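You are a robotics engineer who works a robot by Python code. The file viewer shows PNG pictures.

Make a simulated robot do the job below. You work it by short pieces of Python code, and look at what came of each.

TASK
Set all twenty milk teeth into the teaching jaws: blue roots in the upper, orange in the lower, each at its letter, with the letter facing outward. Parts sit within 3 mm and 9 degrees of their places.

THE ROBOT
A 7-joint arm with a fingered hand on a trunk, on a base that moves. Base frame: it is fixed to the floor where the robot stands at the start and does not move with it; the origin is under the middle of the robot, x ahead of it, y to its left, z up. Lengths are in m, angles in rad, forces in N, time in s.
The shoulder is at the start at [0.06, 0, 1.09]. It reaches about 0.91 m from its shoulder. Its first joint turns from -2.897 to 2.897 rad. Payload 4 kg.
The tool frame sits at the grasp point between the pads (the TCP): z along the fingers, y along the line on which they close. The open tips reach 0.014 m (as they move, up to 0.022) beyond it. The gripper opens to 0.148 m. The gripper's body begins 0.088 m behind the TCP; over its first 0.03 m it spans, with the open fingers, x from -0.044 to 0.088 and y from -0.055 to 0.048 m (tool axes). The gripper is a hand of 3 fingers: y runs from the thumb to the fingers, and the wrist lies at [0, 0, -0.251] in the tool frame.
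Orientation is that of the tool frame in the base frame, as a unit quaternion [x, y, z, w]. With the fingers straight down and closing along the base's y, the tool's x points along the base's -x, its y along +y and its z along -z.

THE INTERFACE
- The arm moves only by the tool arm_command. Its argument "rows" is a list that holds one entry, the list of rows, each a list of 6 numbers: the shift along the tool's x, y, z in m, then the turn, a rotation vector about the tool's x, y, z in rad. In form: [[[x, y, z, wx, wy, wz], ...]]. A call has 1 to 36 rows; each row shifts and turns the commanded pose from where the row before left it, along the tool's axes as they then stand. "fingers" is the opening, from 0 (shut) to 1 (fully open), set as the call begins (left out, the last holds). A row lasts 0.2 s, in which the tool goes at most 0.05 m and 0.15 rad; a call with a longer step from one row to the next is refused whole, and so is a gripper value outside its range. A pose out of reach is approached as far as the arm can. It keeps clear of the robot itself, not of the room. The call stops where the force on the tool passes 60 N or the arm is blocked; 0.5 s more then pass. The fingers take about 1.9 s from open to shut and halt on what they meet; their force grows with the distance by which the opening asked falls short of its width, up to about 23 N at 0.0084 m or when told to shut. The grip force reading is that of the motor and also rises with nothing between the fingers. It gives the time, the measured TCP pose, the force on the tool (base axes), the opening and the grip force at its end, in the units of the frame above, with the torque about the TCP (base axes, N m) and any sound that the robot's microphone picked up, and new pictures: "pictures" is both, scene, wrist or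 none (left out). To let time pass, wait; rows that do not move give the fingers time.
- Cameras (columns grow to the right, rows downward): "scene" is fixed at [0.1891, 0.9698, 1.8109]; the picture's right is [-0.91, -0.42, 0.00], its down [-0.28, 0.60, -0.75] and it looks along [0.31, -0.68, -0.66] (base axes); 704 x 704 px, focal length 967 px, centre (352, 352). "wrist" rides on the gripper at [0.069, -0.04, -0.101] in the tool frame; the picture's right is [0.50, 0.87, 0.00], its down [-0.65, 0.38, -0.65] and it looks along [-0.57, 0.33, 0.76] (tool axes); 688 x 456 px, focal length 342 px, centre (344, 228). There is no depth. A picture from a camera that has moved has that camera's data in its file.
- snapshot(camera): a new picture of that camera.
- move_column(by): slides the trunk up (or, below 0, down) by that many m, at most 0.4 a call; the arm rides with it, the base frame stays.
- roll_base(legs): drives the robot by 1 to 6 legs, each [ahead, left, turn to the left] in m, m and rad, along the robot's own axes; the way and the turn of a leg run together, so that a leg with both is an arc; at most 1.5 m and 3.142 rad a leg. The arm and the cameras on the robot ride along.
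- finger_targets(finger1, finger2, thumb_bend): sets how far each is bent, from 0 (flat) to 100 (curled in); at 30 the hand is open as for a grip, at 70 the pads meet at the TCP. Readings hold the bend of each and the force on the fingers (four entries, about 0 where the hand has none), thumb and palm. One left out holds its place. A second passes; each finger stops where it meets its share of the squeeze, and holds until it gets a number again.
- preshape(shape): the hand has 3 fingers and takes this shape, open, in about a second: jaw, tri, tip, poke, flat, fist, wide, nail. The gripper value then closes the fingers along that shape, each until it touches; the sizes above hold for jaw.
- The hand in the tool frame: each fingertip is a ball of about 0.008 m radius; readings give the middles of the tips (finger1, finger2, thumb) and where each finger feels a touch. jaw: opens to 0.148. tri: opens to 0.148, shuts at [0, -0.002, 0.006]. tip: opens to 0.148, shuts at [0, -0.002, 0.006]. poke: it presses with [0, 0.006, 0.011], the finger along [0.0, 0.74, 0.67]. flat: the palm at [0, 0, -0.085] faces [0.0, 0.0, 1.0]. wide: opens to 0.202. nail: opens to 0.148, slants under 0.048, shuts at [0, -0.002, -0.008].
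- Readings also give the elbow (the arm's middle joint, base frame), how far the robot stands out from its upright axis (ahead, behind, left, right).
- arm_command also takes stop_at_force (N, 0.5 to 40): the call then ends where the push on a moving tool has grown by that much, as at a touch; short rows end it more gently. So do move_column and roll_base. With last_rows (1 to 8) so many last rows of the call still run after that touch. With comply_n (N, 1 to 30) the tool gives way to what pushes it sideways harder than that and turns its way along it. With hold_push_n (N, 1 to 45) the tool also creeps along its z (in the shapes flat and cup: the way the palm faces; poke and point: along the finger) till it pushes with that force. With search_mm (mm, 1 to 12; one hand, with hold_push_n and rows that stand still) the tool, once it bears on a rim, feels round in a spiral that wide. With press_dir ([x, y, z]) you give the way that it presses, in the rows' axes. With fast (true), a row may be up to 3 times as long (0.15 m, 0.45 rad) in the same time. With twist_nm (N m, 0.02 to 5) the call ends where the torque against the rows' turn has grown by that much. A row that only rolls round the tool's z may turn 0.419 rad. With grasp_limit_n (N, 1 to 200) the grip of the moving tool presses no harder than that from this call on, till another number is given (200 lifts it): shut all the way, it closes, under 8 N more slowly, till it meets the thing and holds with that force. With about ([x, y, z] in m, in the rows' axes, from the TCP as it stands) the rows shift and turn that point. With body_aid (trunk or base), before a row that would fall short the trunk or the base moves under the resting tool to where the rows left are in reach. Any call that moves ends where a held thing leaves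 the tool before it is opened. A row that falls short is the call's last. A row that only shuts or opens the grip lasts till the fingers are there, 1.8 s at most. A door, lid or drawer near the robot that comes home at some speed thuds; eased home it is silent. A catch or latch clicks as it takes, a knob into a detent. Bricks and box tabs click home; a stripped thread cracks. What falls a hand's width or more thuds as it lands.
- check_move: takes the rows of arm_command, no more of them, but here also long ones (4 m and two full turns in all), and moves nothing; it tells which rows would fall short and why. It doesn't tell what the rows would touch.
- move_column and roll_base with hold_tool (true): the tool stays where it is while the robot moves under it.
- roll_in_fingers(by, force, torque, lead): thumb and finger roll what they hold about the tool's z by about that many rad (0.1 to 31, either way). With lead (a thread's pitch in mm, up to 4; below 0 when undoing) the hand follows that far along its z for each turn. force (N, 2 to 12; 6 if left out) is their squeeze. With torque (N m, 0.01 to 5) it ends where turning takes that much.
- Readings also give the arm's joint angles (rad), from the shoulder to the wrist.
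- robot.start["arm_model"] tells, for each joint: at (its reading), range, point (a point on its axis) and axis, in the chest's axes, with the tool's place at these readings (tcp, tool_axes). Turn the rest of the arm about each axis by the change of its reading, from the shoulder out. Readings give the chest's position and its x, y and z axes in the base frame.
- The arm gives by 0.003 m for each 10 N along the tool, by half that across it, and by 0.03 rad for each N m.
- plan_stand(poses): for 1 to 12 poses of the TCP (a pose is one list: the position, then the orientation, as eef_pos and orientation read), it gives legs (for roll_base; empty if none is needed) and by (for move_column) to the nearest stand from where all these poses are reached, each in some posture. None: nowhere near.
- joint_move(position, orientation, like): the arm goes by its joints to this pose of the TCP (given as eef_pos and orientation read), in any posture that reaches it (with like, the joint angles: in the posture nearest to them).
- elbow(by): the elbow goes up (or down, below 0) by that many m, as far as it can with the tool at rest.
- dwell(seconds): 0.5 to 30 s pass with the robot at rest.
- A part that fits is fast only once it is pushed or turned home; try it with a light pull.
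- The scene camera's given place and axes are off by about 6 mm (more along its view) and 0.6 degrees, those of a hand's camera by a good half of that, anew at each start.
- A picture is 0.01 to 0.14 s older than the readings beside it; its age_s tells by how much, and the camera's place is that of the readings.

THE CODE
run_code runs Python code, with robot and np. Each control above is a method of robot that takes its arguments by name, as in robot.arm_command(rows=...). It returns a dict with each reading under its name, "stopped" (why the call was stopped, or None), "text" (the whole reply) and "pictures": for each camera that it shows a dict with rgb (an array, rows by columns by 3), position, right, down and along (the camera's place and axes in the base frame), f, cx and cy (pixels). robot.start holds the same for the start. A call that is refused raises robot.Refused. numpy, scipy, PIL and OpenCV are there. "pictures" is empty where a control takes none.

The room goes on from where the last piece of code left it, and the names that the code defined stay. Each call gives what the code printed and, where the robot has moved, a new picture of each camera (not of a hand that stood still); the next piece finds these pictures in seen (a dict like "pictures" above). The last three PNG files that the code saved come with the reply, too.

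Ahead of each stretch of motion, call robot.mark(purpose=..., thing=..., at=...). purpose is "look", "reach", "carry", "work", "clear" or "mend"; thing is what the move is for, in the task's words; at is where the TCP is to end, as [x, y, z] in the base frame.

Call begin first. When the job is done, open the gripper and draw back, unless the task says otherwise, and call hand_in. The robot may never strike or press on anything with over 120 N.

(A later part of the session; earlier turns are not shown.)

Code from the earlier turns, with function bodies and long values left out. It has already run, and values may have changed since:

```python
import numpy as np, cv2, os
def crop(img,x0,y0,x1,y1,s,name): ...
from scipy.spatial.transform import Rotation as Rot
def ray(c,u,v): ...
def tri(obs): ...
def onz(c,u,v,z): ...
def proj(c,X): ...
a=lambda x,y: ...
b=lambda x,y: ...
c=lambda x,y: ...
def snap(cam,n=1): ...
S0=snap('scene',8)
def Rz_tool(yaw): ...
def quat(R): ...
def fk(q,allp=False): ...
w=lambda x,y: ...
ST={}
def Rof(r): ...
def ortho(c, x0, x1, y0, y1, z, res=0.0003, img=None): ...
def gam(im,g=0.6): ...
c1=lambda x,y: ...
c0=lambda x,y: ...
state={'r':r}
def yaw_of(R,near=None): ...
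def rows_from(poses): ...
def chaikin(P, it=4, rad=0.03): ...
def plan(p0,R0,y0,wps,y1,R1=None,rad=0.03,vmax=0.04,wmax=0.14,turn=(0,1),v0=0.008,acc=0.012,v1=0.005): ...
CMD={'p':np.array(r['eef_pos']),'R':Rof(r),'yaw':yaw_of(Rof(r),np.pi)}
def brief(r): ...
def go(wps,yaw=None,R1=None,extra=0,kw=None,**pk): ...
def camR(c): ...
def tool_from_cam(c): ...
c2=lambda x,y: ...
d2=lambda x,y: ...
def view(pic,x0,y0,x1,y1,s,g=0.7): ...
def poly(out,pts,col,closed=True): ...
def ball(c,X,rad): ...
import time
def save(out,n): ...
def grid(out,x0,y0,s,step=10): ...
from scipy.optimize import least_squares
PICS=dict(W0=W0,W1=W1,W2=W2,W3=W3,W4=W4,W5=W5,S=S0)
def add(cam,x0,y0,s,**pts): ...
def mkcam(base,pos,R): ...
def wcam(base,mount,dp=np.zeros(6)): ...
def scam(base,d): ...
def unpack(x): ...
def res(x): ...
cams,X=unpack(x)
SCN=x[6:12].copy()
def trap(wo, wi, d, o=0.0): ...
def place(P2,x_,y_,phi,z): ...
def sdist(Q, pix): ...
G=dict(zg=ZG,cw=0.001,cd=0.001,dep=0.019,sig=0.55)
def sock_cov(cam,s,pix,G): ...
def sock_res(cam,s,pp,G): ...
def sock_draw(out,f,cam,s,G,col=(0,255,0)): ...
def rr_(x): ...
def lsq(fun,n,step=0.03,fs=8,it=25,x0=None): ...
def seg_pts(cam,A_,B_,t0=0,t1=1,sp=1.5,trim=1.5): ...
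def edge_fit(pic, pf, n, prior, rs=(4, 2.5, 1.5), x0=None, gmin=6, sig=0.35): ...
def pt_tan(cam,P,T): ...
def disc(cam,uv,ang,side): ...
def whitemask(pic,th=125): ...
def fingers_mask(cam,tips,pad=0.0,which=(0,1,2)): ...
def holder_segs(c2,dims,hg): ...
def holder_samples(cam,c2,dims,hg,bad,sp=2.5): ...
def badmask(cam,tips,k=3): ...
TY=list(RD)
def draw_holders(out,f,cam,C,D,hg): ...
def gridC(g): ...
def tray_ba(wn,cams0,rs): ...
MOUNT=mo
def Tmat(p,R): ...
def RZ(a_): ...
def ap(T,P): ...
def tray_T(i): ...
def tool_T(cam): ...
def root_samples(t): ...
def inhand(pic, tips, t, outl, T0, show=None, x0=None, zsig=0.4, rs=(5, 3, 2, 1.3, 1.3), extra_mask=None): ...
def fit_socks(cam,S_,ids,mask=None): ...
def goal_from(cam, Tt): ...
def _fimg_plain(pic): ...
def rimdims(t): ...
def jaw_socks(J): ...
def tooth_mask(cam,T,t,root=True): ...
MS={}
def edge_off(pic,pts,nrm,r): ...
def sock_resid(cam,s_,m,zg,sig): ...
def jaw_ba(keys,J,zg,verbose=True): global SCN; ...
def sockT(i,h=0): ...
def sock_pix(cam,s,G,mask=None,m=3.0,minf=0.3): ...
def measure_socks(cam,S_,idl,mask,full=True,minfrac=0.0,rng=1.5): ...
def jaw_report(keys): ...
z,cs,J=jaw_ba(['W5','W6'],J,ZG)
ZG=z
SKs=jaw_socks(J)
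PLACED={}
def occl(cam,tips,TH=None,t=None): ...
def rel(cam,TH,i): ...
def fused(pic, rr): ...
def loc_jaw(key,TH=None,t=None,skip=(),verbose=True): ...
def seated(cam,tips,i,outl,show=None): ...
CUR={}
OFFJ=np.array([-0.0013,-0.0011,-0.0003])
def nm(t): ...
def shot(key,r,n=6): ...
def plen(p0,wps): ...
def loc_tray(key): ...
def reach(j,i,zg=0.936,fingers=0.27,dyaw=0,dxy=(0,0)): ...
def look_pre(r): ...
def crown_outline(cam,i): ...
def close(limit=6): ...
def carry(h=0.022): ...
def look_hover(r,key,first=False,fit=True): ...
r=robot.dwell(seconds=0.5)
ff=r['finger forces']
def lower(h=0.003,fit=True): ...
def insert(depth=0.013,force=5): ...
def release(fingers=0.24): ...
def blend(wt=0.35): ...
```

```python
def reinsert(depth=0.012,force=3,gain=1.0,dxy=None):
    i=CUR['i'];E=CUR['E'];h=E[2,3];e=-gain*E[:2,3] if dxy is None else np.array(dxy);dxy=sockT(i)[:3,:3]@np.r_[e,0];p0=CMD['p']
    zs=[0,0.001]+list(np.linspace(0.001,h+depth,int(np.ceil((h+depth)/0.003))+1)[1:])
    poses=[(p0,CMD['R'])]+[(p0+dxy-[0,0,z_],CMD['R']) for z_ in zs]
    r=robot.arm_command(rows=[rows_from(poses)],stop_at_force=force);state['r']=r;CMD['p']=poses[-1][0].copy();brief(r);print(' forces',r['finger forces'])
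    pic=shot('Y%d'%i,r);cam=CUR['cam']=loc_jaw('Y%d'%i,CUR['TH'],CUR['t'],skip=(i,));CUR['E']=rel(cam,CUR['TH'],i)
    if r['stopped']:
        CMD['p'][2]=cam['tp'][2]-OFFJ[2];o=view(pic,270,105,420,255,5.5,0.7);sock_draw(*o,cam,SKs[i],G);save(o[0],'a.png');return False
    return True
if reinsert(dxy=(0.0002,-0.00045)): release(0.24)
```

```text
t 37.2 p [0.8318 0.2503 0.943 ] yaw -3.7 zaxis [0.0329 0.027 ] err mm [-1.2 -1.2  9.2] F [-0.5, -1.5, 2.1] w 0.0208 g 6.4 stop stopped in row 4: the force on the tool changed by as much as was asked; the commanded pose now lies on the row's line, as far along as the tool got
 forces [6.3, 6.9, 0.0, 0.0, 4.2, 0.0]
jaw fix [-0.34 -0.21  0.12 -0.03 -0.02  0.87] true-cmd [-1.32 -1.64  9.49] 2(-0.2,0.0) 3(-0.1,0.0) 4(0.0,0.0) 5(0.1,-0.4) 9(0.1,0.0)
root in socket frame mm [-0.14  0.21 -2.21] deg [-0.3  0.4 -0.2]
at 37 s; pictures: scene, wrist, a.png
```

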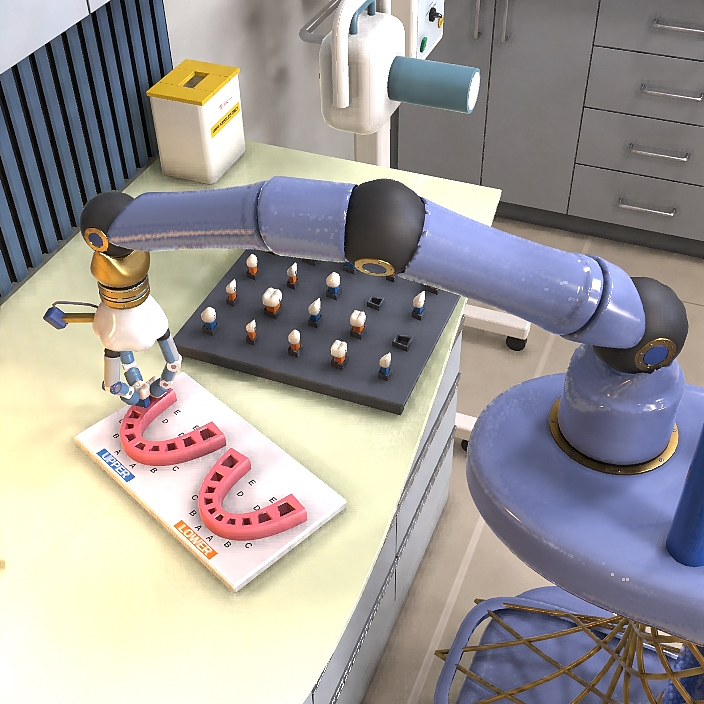

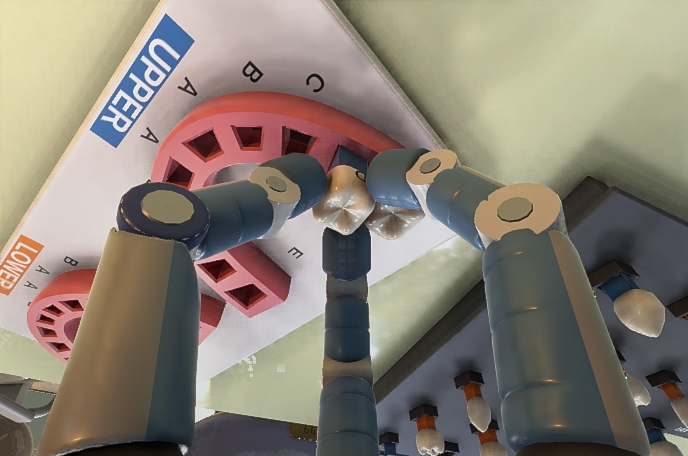

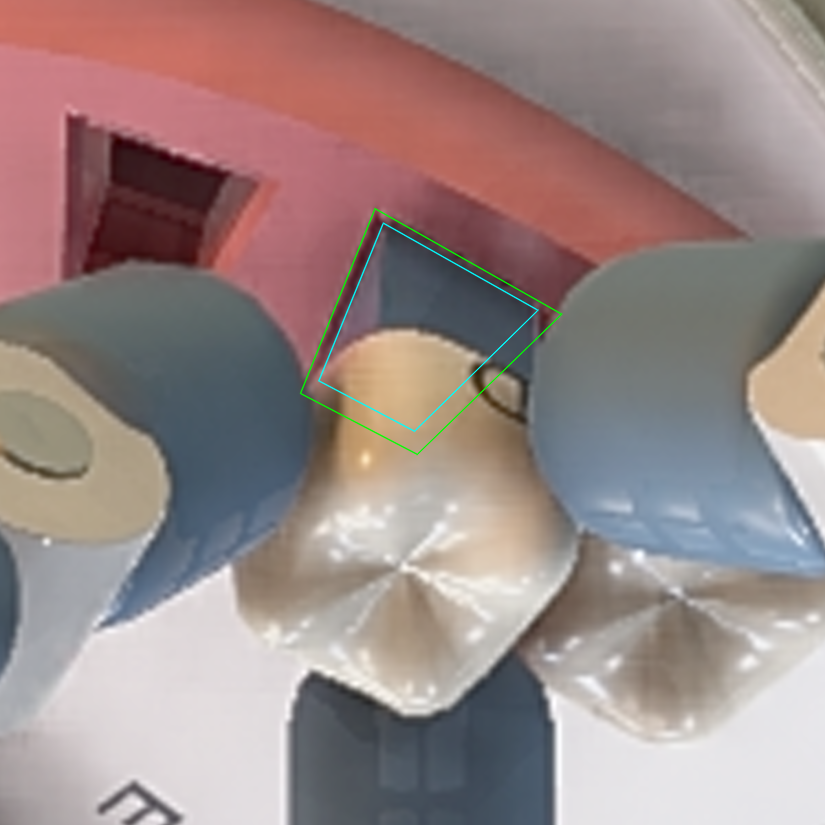

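```python
print(state['r']['text'])
outs=[]
pic=shot('Y1b',state['r'],16);cams['Y1b']=mkcam(pic,cams['Y1']['position'],camR(cams['Y1']))
for k in ('H1','M1','X1','Y1b'):
    p_=PICS[k];I=p_['rgb'].astype(float);q=dict(rgb=np.clip(I*1.7,0,255).astype(np.uint8));o=view(q,322,135,377,185,13,0.8);outs.append(o[0])
save(np.vstack([np.hstack(outs[:2]),np.hstack(outs[2:])]),'a.png')
SS=snap('scene',6);out,f=view(SS,115,365,185,425,14,1.0);save(out,'c.png')
```

```text
time: 37.2
eef_pos: [0.8318, 0.2503, 0.943]
orientation: [0.999, -0.032, 0.016, -0.014]
contact_force: [-0.5, -1.5, 2.1]
wrist_torque: [0.01, -0.01, 0.0]
width: 0.0208
grasp_force: 6.4
shape: jaw
bend: [65.0, 64.0, 64.0]
finger forces: [6.3, 6.9, 0.0, 0.0, 4.2, 0.0]
fingertips: [[0.0151, 0.0097, 0.0061], [-0.0159, 0.0097, 0.0056], [-0.0002, -0.0167, 0.005]]
touch: [[0.0098, 0.0071, 0.006], [-0.0118, 0.006, 0.0059], [-0.0004, -0.0106, 0.006]]
joint angles: [-0.609, 0.977, -0.656, 1.033, 0.585, 1.257, 1.658]
elbow: [0.5037, 0.2138, 1.2543]
joints allow a turn about the tool's z of: [1.396, -5.236]
trunk travel left (down, up): [-0.525, 0.065]
robot x, y, heading: [0.1892, 0.0583, 0.007]
stands out: [0.734, 0.344, 0.329, 0.311]
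chest position: [0.1914, 0.0622, 1.0893]
chest axes: [[1.0, 0.0033, 0.0], [-0.0033, 1.0, 0.0], [0.0, 0.0, 1.0]]
stopped in row 4: the force on the tool changed by as much as was asked; the commanded pose now lies on the row's line, as far along as the tool got
at 37 s; pictures: a.png, c.png
```

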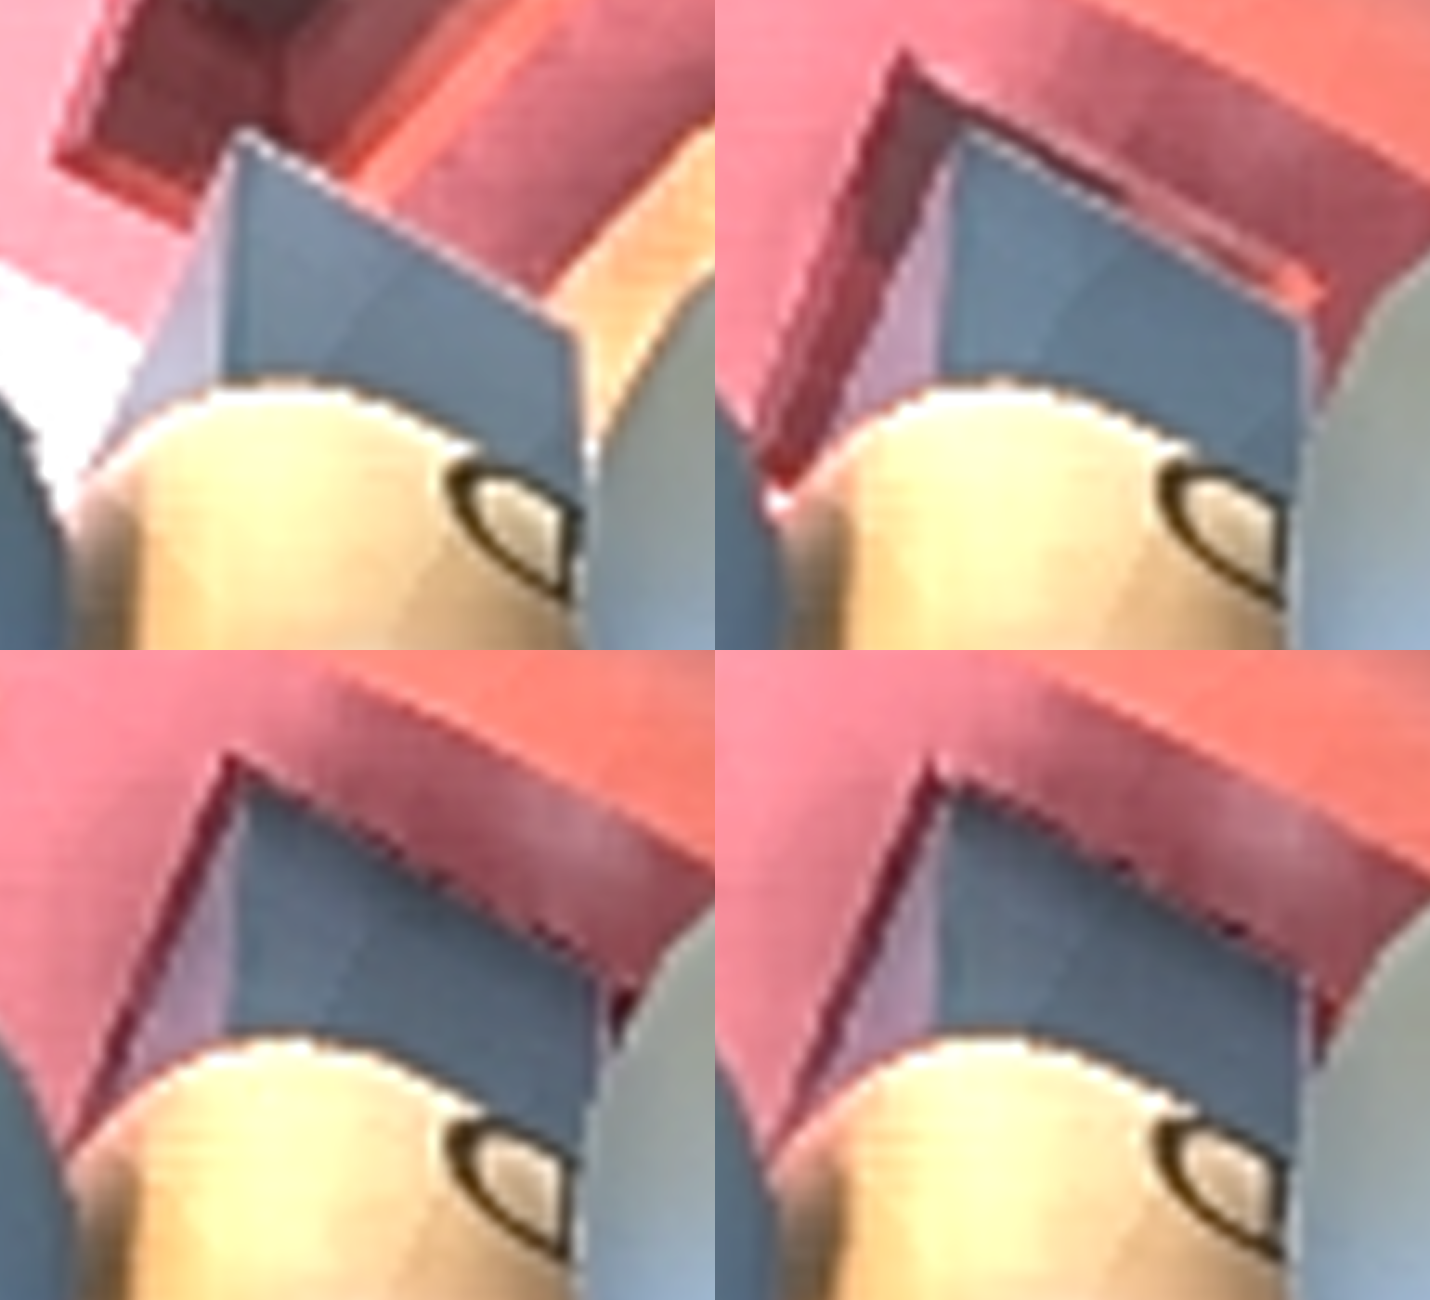

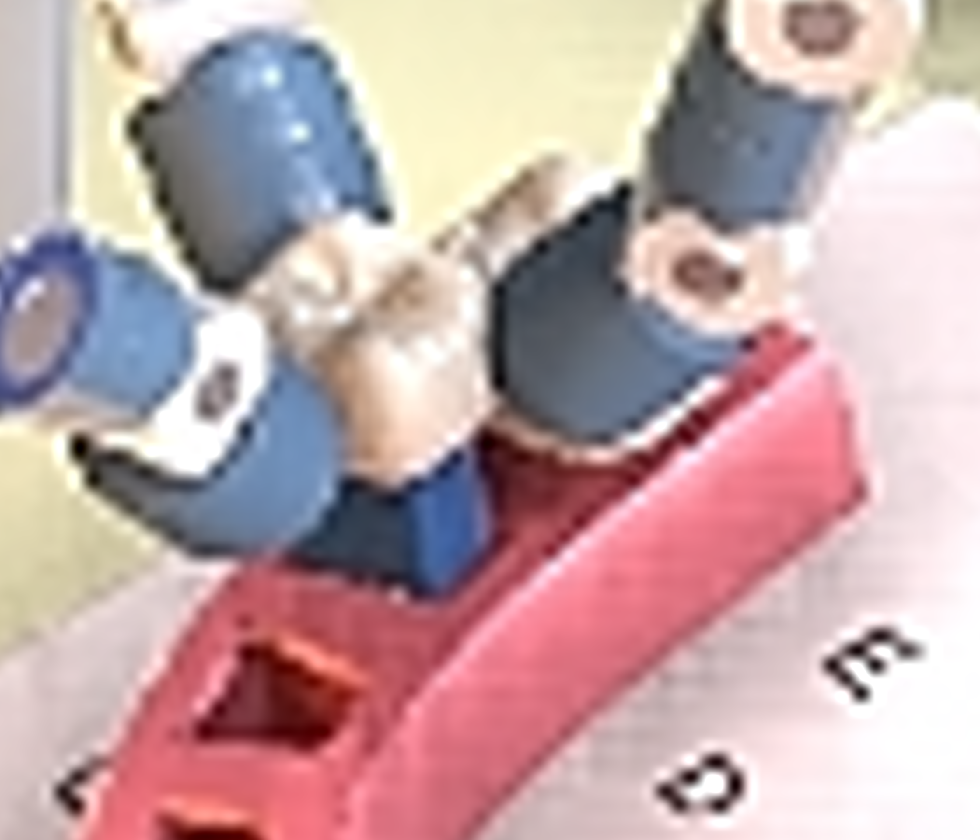

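```python
if reinsert(dxy=(0.0,-0.0002),force=8): release(0.24)
```

```text
t 38.9 p [0.8327 0.2505 0.9327] yaw -3.7 zaxis [0.029  0.0311] err mm [-0.2 -0.8 -1.1] F [-0.1, 0.5, 0.4] w 0.019 g 6.1 stop None
 forces [5.3, 6.3, 0.0, 0.0, 4.5, 0.0]
jaw fix [-0.61 -0.15  1.05  0.14  0.43  0.89] true-cmd [-2.06 -1.72 -0.46] 2(-0.3,-0.1) 3(-0.3,0.1) 4(-0.2,-0.1) 9(0.1,0.1)
root in socket frame mm [ -0.87  -0.1  -12.15] deg [-0.2  0.4 -0.2]
t 40.1 p [0.8329 0.2504 0.9325] yaw -3.7 zaxis [0.031 0.031] err mm [-0.  -0.9 -1.3] F [0.5, 0.1, -0.5] w 0.0339 g 0.0 stop None
jaw fix [-0.56 -0.09  0.88  0.12  0.46  0.46] true-cmd [-1.84 -1.79 -0.84] 2(-0.3,-0.1) 4(-0.4,0.1) 8(0.1,0.1) 9(0.0,0.0)
seated 1: root depth mm 18.5 xy [ 0.1 -0.1] deg [ 0.5  0.8 -0.4] score 54 of 73
at 40 s; pictures: scene, wrist, a.png
```

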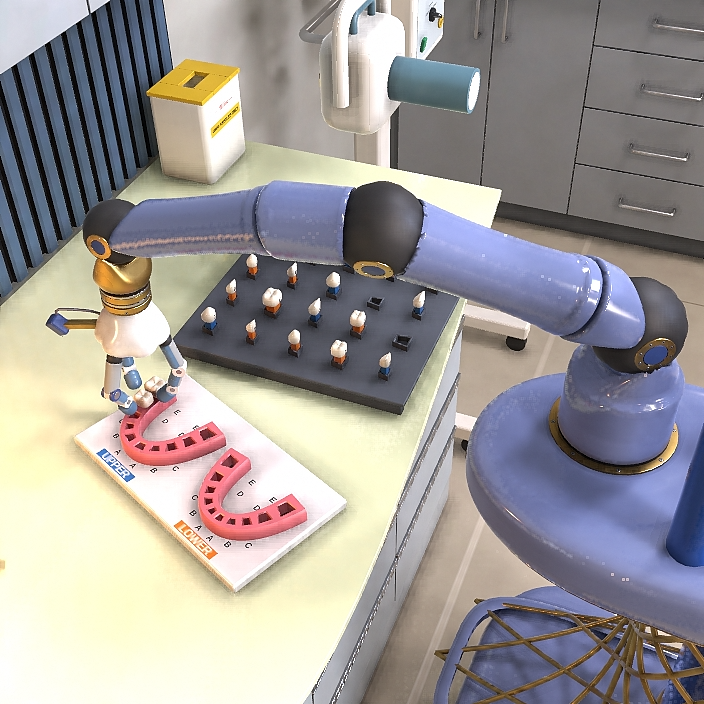

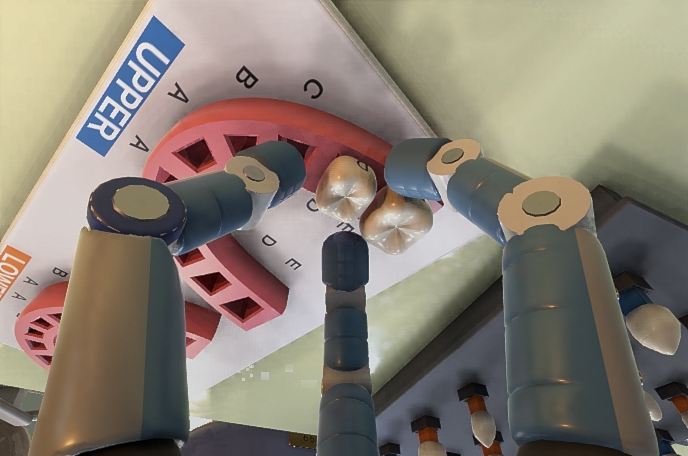

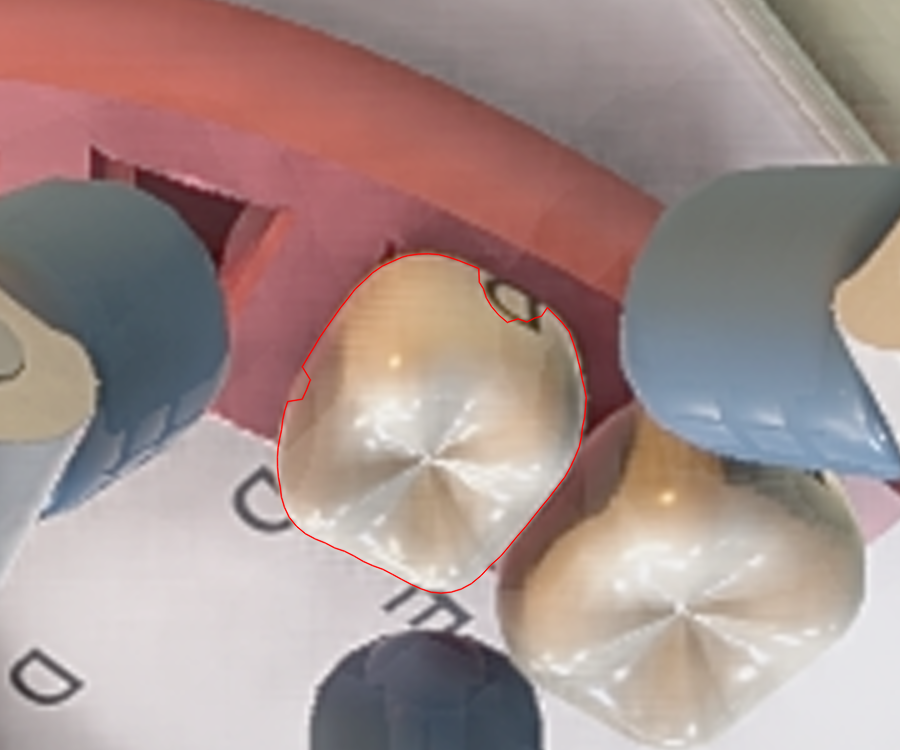

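```python
def close(limit=8,extra=4):
    cam=CUR['camP'];d=CUR['tgt']+[-0.0003,0.0003,0]-cam['tp'];d[2]=d[2] if abs(d[2])>0.0007 else 0
    poses=[(CMD['p'],CMD['R']),(CMD['p']+d,CMD['R'])]
    r=robot.arm_command(rows=[rows_from(poses)+[[0.]*6]*extra],fingers=0.0,grasp_limit_n=limit);CMD['p']=poses[-1][0];state['r']=r;brief(r)
    print(' forces',r['finger forces'],'tips',r['fingertips'],'touch',r.get('touch'))
    CUR['T0']=np.linalg.inv(Tmat(cam['tp']+d,cam['tR']))@tray_T(CUR['j']);CUR['w']=r['width']
    ff=r['finger forces'];return min(ff[0],ff[1],ff[4])>1.5 and r['width']>0.004
OFFT=np.array([-0.0008,-0.0011,-0.0006]);OFFJ=np.array([-0.0016,-0.0018,-0.0007])
reach(15,2,zg=0.935,fingers=0.24)
```

```text
t 46.1 p [0.8323 0.0745 0.9343] yaw 182.2 zaxis [-0.     0.002] err mm [-2.3 -1.2 -1.3] F [0.1, -0.6, -0.4] w 0.0345 g 0.0 stop None
tray fix [ 0.85  0.43 -0.58  0.06 -0.11  0.  ] true-cmd [-1.49 -1.46 -1.77] score 96 of 130
hand - target mm [-0.69 -0.36 -1.17] tips [[0.0219, 0.0133, 0.0063], [-0.023, 0.0133, 0.006], [0.0002, -0.0255, 0.0063]]
at 46 s; pictures: scene, wrist, a.png
```

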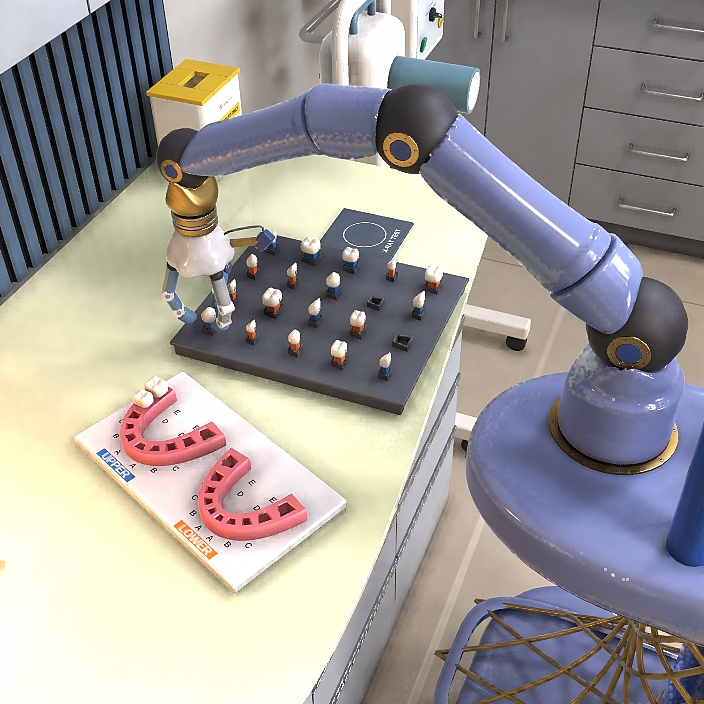

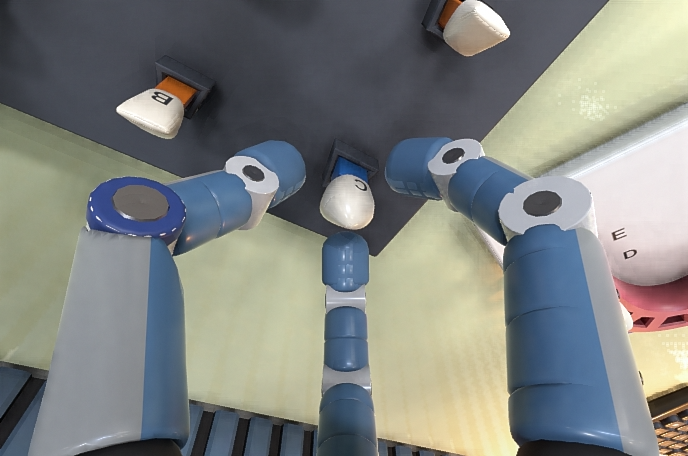

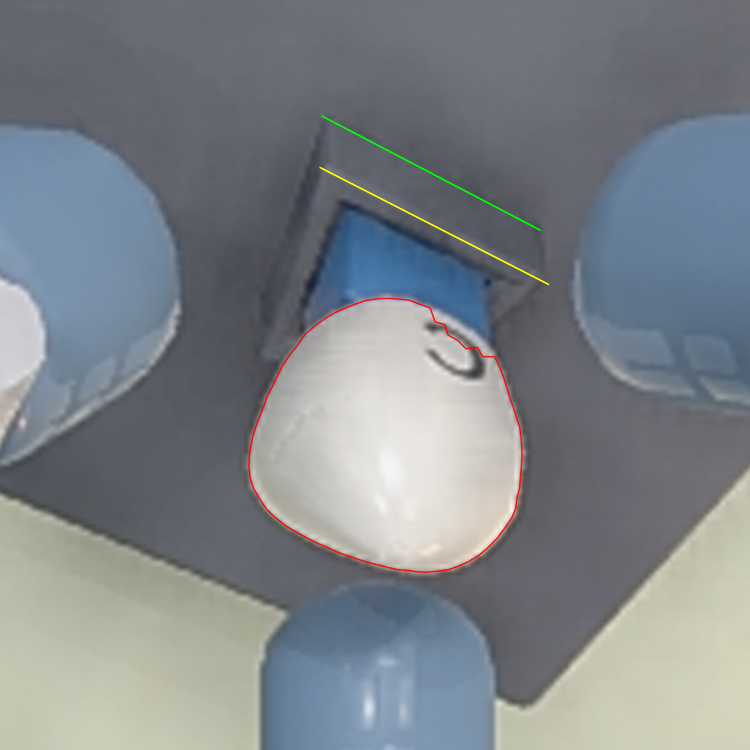

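```python
CUR['tgt'][2]=0.934
if close(): carry()
```

```text
t 48.0 p [0.8324 0.0744 0.9346] yaw 182.1 zaxis [-0.     0.002] err mm [-2.6 -2.  -1. ] F [0.3, 0.4, -0.4] w 0.0175 g 8.4 stop None
 forces [7.4, 7.5, 0.1, 0.0, 6.0, 0.0] tips [[0.0144, 0.0077, 0.0061], [-0.0124, 0.0069, 0.0049], [-0.0004, -0.0152, 0.0045]] touch [[0.009, 0.0059, 0.0065], [-0.0077, 0.005, 0.0062], [-0.0002, -0.0111, 0.0044]]
t 54.0 p [0.8317 0.2737 0.9656] yaw 7.0 zaxis [ 0.0061 -0.0016] err mm [-1.2 -1.1 -0.6] F [-0.7, -0.3, -0.8] w 0.017 g 7.9 stop None
in hand: shift mm [ 0.33 -0.65 -0.21] turn deg [ 0.9  3.1 -0.5] score 89 of 123 root at [-1.36 -0.05 32.1 ]
jaw fix [-1.36  0.13  1.02 -0.03  0.84 -0.21] true-cmd [-2.42 -1.2  -0.02] 2(-0.0,0.0) 3(0.0,0.0) 4(0.1,-0.0) 5(-0.1,0.1) 9(-0.0,0.1) 13(-0.4,-0.0) 14(0.2,0.2) 15(-0.0,-0.1)
root in socket frame mm [-1.6   0.37 22.51] deg [ 0.8  2.8 -0.5]
at 54 s; pictures: scene, wrist, a.png
```

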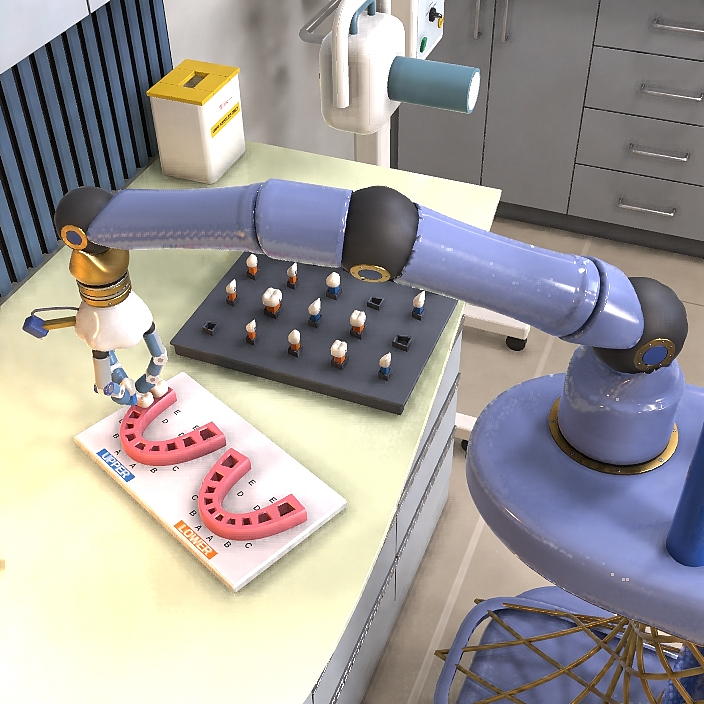

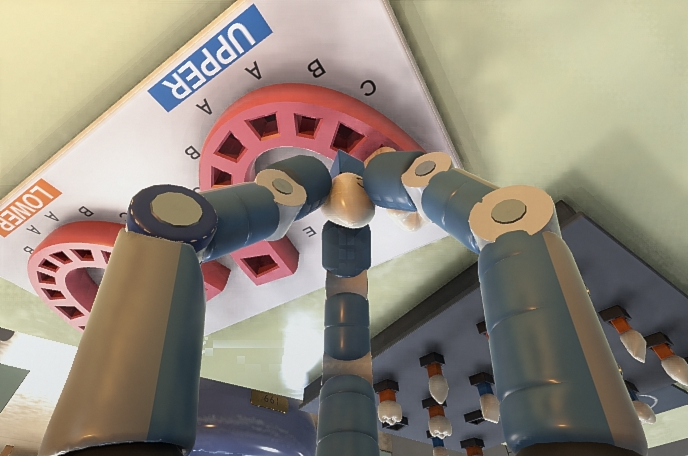

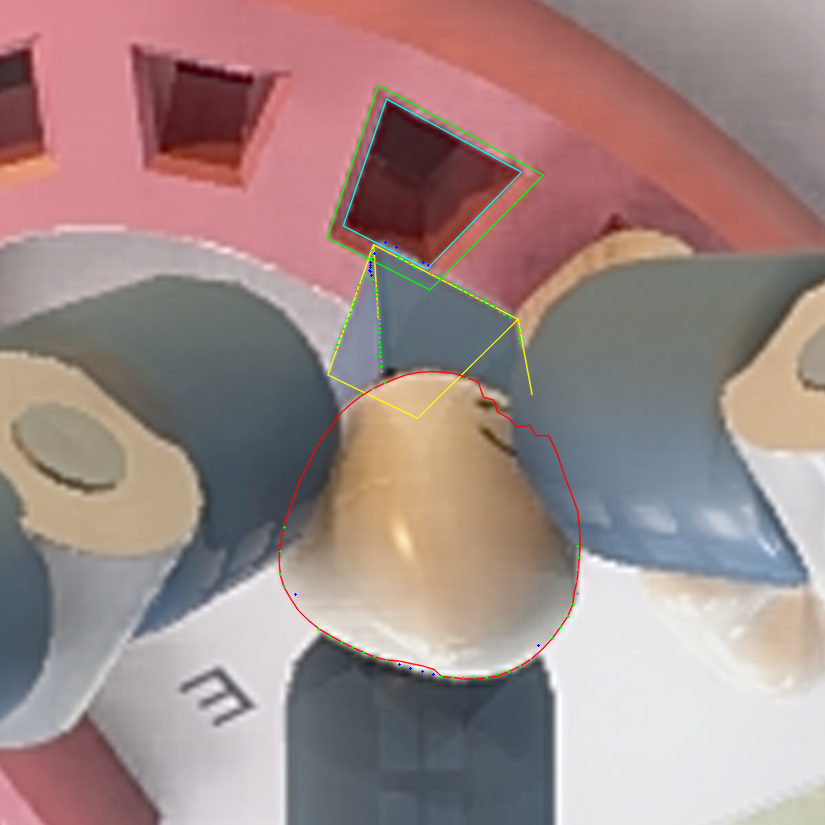

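```python
def jaw_ba(keys,free_mount=False):
    global SCN,J,ZG,SKs,MOUNT
    J0=J.copy();zg=ZG;nk=len(keys);jsc=np.r_[1e-2,1e-3,1e-3,np.tile([1e-3,1e-3,1e-2,1e-3,1e-3,1e-3],10)];rd=np.array([rimdims(t) for t in TY])
    F=np.array([np.r_[fused(*ST[k]),0,0,0] for k in keys]);NB=7+6*nk
    def un(x):
        mo=MOUNT+(x[-6:]*1e-3 if free_mount else 0)
        cs={k:wcam(PICS[k],mo,(F[i]+x[7+6*i:13+6*i])*1e-3) for i,k in enumerate(keys)};cs['S']=scam(S0,SCN+x[1:7]*1e-3)
        return zg+x[0]*1e-3,cs,J0+x[NB:NB+63]*jsc,mo
    def f(x):
        z,cs,J_,mo=un(x);S_=jaw_socks(J_);o=[]
        for k in keys+['S']:
            for i,m in MS[k].items():
                e=sock_resid(cs[k],S_[i],m,z,0.2);o.append(np.sign(e)*np.sqrt(4*np.log1p(e*e/4)))
        d=x[7:NB].reshape(-1,6);o+=[x[:1]/1.0,x[1:4]/3,x[4:7]/3,(d[:,:3]/0.5).ravel(),(d[:,3:]/1.2).ravel()]
        Q=J_[3:].reshape(10,6);o+=[((Q[:,3:]-rd)/0.0005).ravel(),x[NB:NB+63]/10,x[-6:]/[0.7,0.7,0.01,1.5,1.5,1.5]]
        return np.concatenate(o)
    x=least_squares(f,np.zeros(NB+69),max_nfev=8).x;z,cs,J_,mo=un(x);SCN=SCN+x[1:7]*1e-3
    old=SKs;ZG=z;G['zg']=z;J=J_;SKs=jaw_socks(J);cams.update(cs);MOUNT=mo
    d=x[7:NB].reshape(-1,6);print('zg %.4f'%z,'beta %.2f'%np.degrees(J[0]),'cam mean',d.mean(0).round(2),'sd',d.std(0).round(2),'mount',x[-6:].round(2),'socket change mm',((SKs-old)[:,:2].mean(0)*1e3).round(2),np.abs((SKs-old)[:,:2]*1e3).max().round(2))
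JK=['W5','W6','W7','H1','M1','X1','H2']
t=time.time();jaw_ba(JK);print(time.time()-t);CUR['cam']=cams['H2'];rel(CUR['cam'],CUR['TH'],2)
cam=cams['H1'];o=view(PICS['H2'],340,120,460,240,5);
lower()
```

```text
zg 0.9111 beta 68.61 cam mean [-0.    0.    0.02 -0.06  0.1  -0.03] sd [0.46 0.29 0.4  0.12 0.34 0.6 ] mount [0. 0. 0. 0. 0. 0.] socket change mm [0.5  0.17] 0.59
6.1625816822052
root in socket frame mm [-1.62  0.37 22.53] deg [ 0.8  2.8 -0.4]
t 55.5 p [0.8315 0.2729 0.9474] yaw 7.6 zaxis [ 0.0508 -0.0107] err mm [-1.5 -1.9  0.7] F [0.6, 0.3, -0.4] w 0.017 g 8.0 stop None
in hand: shift mm [ 0.62 -0.42  0.42] turn deg [ 1.5  1.9 -0.5] score 87 of 125 root at [-0.52 -0.55 31.5 ]
jaw fix [ 0.37  0.21 -0.39 -0.12 -0.14  0.09] true-cmd [-0.51 -2.45 -0.46] 2(-0.0,-0.1) 3(0.0,-0.1) 4(-0.0,-0.1) 9(-0.0,0.0) 12(-0.2,0.0) 13(0.0,-0.1) 14(0.0,0.2)
root in socket frame mm [ 1.09 -1.6   2.99] deg [-0.1  0.3 -0.1]
at 55 s; pictures: scene, wrist, a.png
```

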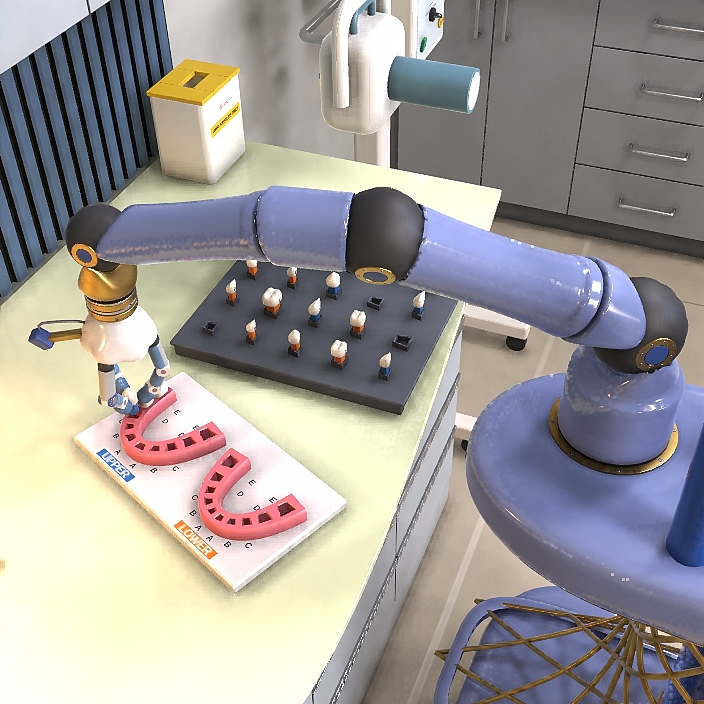

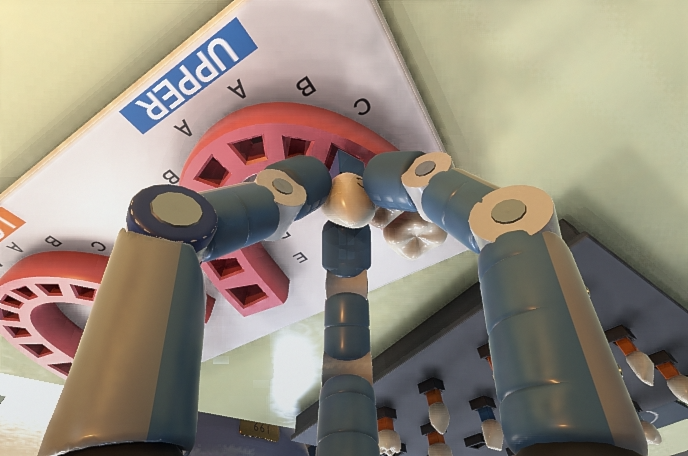

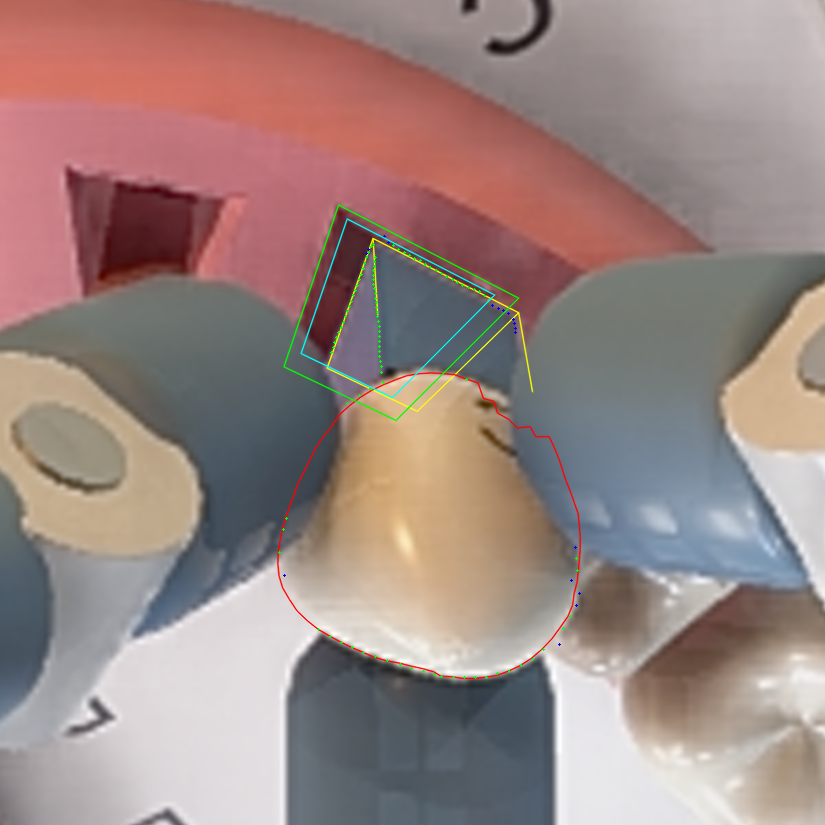

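```python
def nudge(h=0.001):
    i=CUR['i'];E=CUR['E'];dxy=-sockT(i)[:3,:3]@np.r_[E[:2,3],0];p0=CMD['p'];dz=max(0,E[2,3]-h)
    poses=[(p0,CMD['R']),(p0+dxy-[0,0,0.3*dz],CMD['R']),(p0+dxy-[0,0,dz],CMD['R'])]
    r=robot.arm_command(rows=[rows_from(poses)]);CMD['p']=poses[-1][0].copy();state['r']=r;brief(r);look_hover(r,'N%d'%i,fit=False)
def blend(wt=0.25):
    TH=CUR['TH'].copy();d=CUR['TH2'][:3,3]-TH[:3,3];CUR['TH'][:3,3]+=wt*d;CUR['TH2']=CUR['TH'].copy();CUR['E']=rel(CUR['cam'],CUR['TH'],CUR['i'])
blend();nudge()
```

```text
root in socket frame mm [ 1.29 -1.47  3.15] deg [-0.1  0.3 -0.1]
t 56.3 p [0.8314 0.2736 0.9431] yaw 7.6 zaxis [ 0.0508 -0.0107] err mm [-0.1 -2.5 -1.4] F [-0.3, 0.3, -1.0] w 0.017 g 8.1 stop None
jaw fix [ 0.13  0.47  0.92  0.16  0.82 -0.78] true-cmd [-0.75 -2.35 -0.38] 3(0.3,-0.0) 4(0.2,-0.2) 9(-0.0,0.1) 13(-0.1,0.0)
root in socket frame mm [-0.22  0.13  1.08] deg [-0.2  0.3 -0. ]
at 56 s; pictures: scene, wrist, a.png
```

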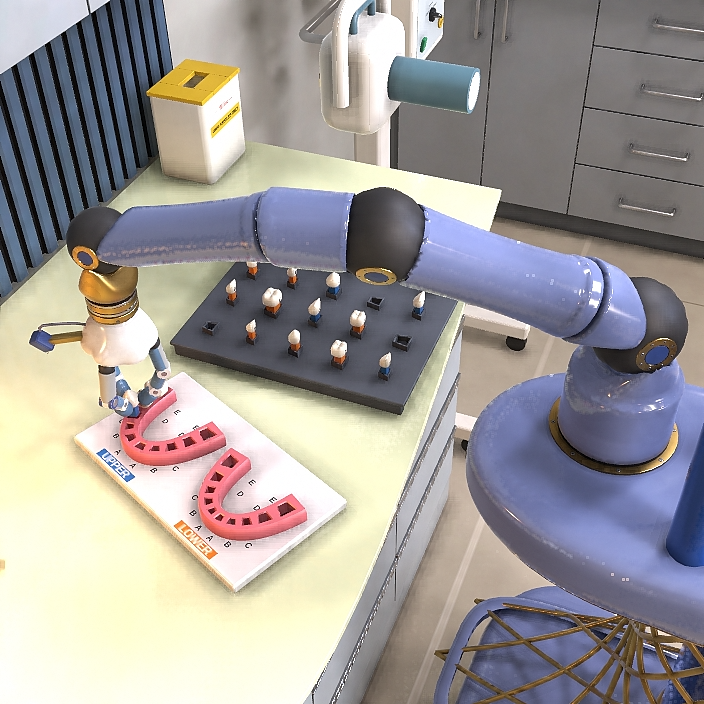

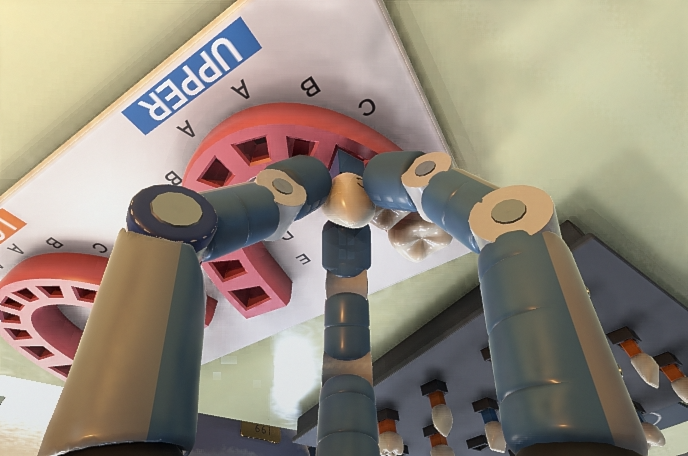

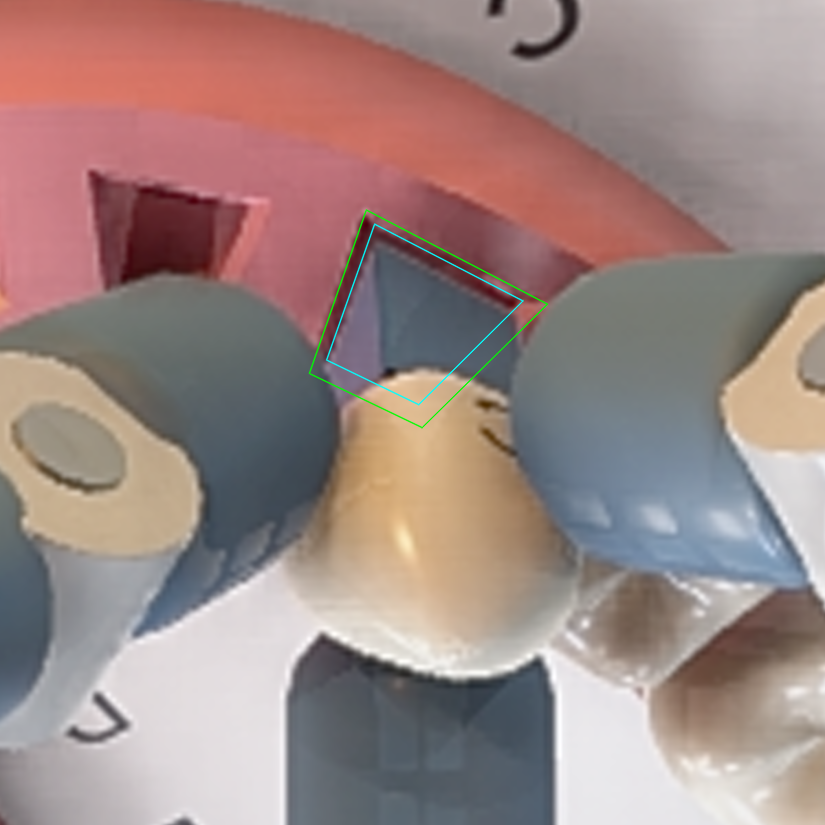

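```python
if insert(0.010,force=9): release(0.21)
```

```text
t 57.8 p [0.8307 0.2738 0.9317] yaw 7.6 zaxis [ 0.0508 -0.0107] err mm [-1.1 -2.2 -1.7] F [0.4, 0.0, -0.4] w 0.016 g 7.9 stop None
 forces [7.8, 8.1, 0.1, 0.0, 5.1, 0.0]
t 59.0 p [0.8307 0.2739 0.9318] yaw 7.6 zaxis [ 0.0508 -0.0107] err mm [-1.1 -2.1 -1.6] F [0.0, 0.3, 0.9] w 0.0305 g 0.1 stop None
jaw fix [ 0.16 -0.    0.01 -0.11  0.03  0.06] true-cmd [-1.64 -2.18 -1.68] 8(-0.0,-0.1) 9(0.0,0.0)
seated 2: root depth mm 18.7 xy [-0.1  0.1] deg [-0.1 -1.   1. ] score 42 of 63
at 59 s; pictures: scene, wrist, a.png
```

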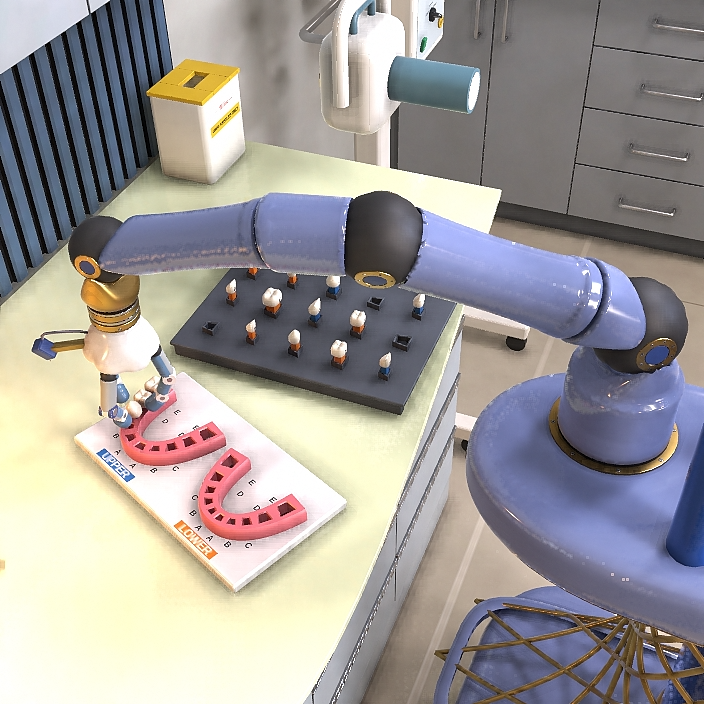

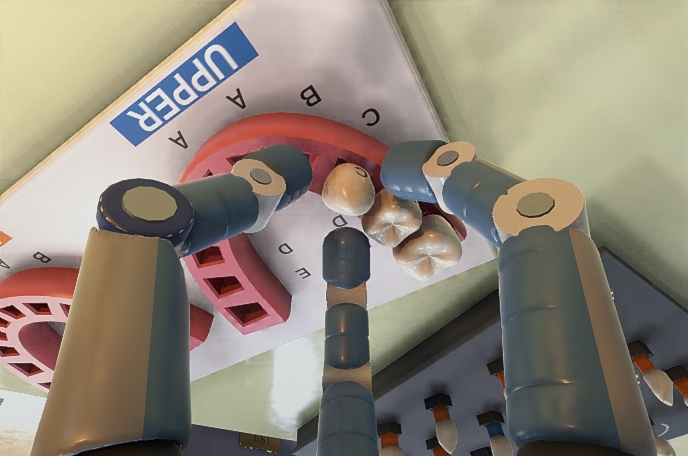

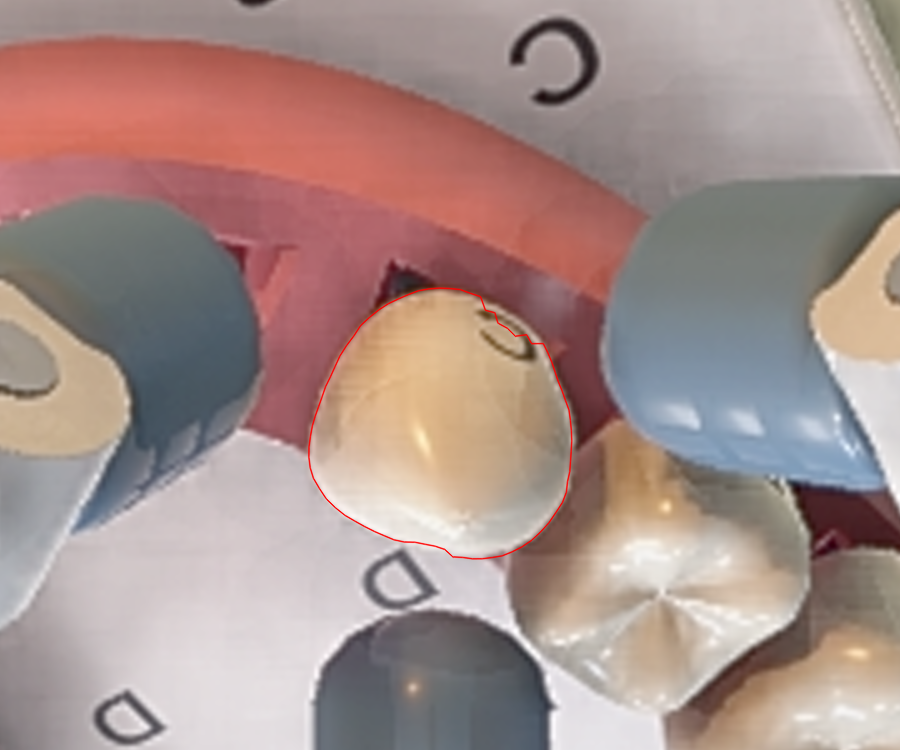

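```python
def lower(h=0.0025,fit=True,keepdeg=1.5):
    i=CUR['i'];cam=CUR['cam'];TH=CUR['TH'];E=np.linalg.inv(sockT(i))@tool_T(cam)@TH;rv=Rot.from_matrix(E[:3,:3]).as_rotvec();h0=E[2,3]
    keep=rv*np.array([1,1,0])*min(1,np.radians(keepdeg)/(np.linalg.norm(rv[:2])+1e-9));poses=[(CMD['p'],CMD['R'])]
    for fz,g in zip((0.12,0.35,0.62,0.85,1.0),(0.55,0.15,0,0,0)):
        Tt=sockT(i,h0+(h-h0)*fz)@Tmat(np.r_[E[:2,3]*g,0],Rot.from_rotvec(keep+(rv-keep)*g).as_matrix())@np.linalg.inv(TH);p,R,yw=goal_from(cam,Tt);poses.append((p,R))
    robot.mark(purpose="carry",thing=nm(CUR['t'])+' into its socket',at=Tt[:3,3].round(4).tolist())
    r=robot.arm_command(rows=[rows_from(poses)]);CMD.update(p=p,R=R,yaw=np.radians(yw));state['r']=r;brief(r)
    look_hover(r,'M%d'%i,fit=fit)
OFFT=np.array([-0.0012,-0.0012,-0.0009]);OFFJ=np.array([-0.0013,-0.0014,-0.0006])
reach(19,3,zg=0.934,fingers=0.21)
```

```text
t 64.9 p [0.5617 0.0624 0.9319] yaw 182.1 zaxis [-0.     0.002] err mm [-1.6 -2.8 -3. ] F [0.4, 0.2, -0.8] w 0.0309 g 0.0 stop None
tray fix [ 0.6  -0.66  1.02  0.59 -0.72  0.12] true-cmd [-1.57 -3.49 -2.13] score 209 of 275
hand - target mm [-0.37 -2.29 -1.23] tips [[0.021, 0.0122, 0.0057], [-0.0196, 0.0125, 0.0065], [0.0004, -0.0233, 0.0059]]
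at 65 s; pictures: scene, wrist, a.png
```

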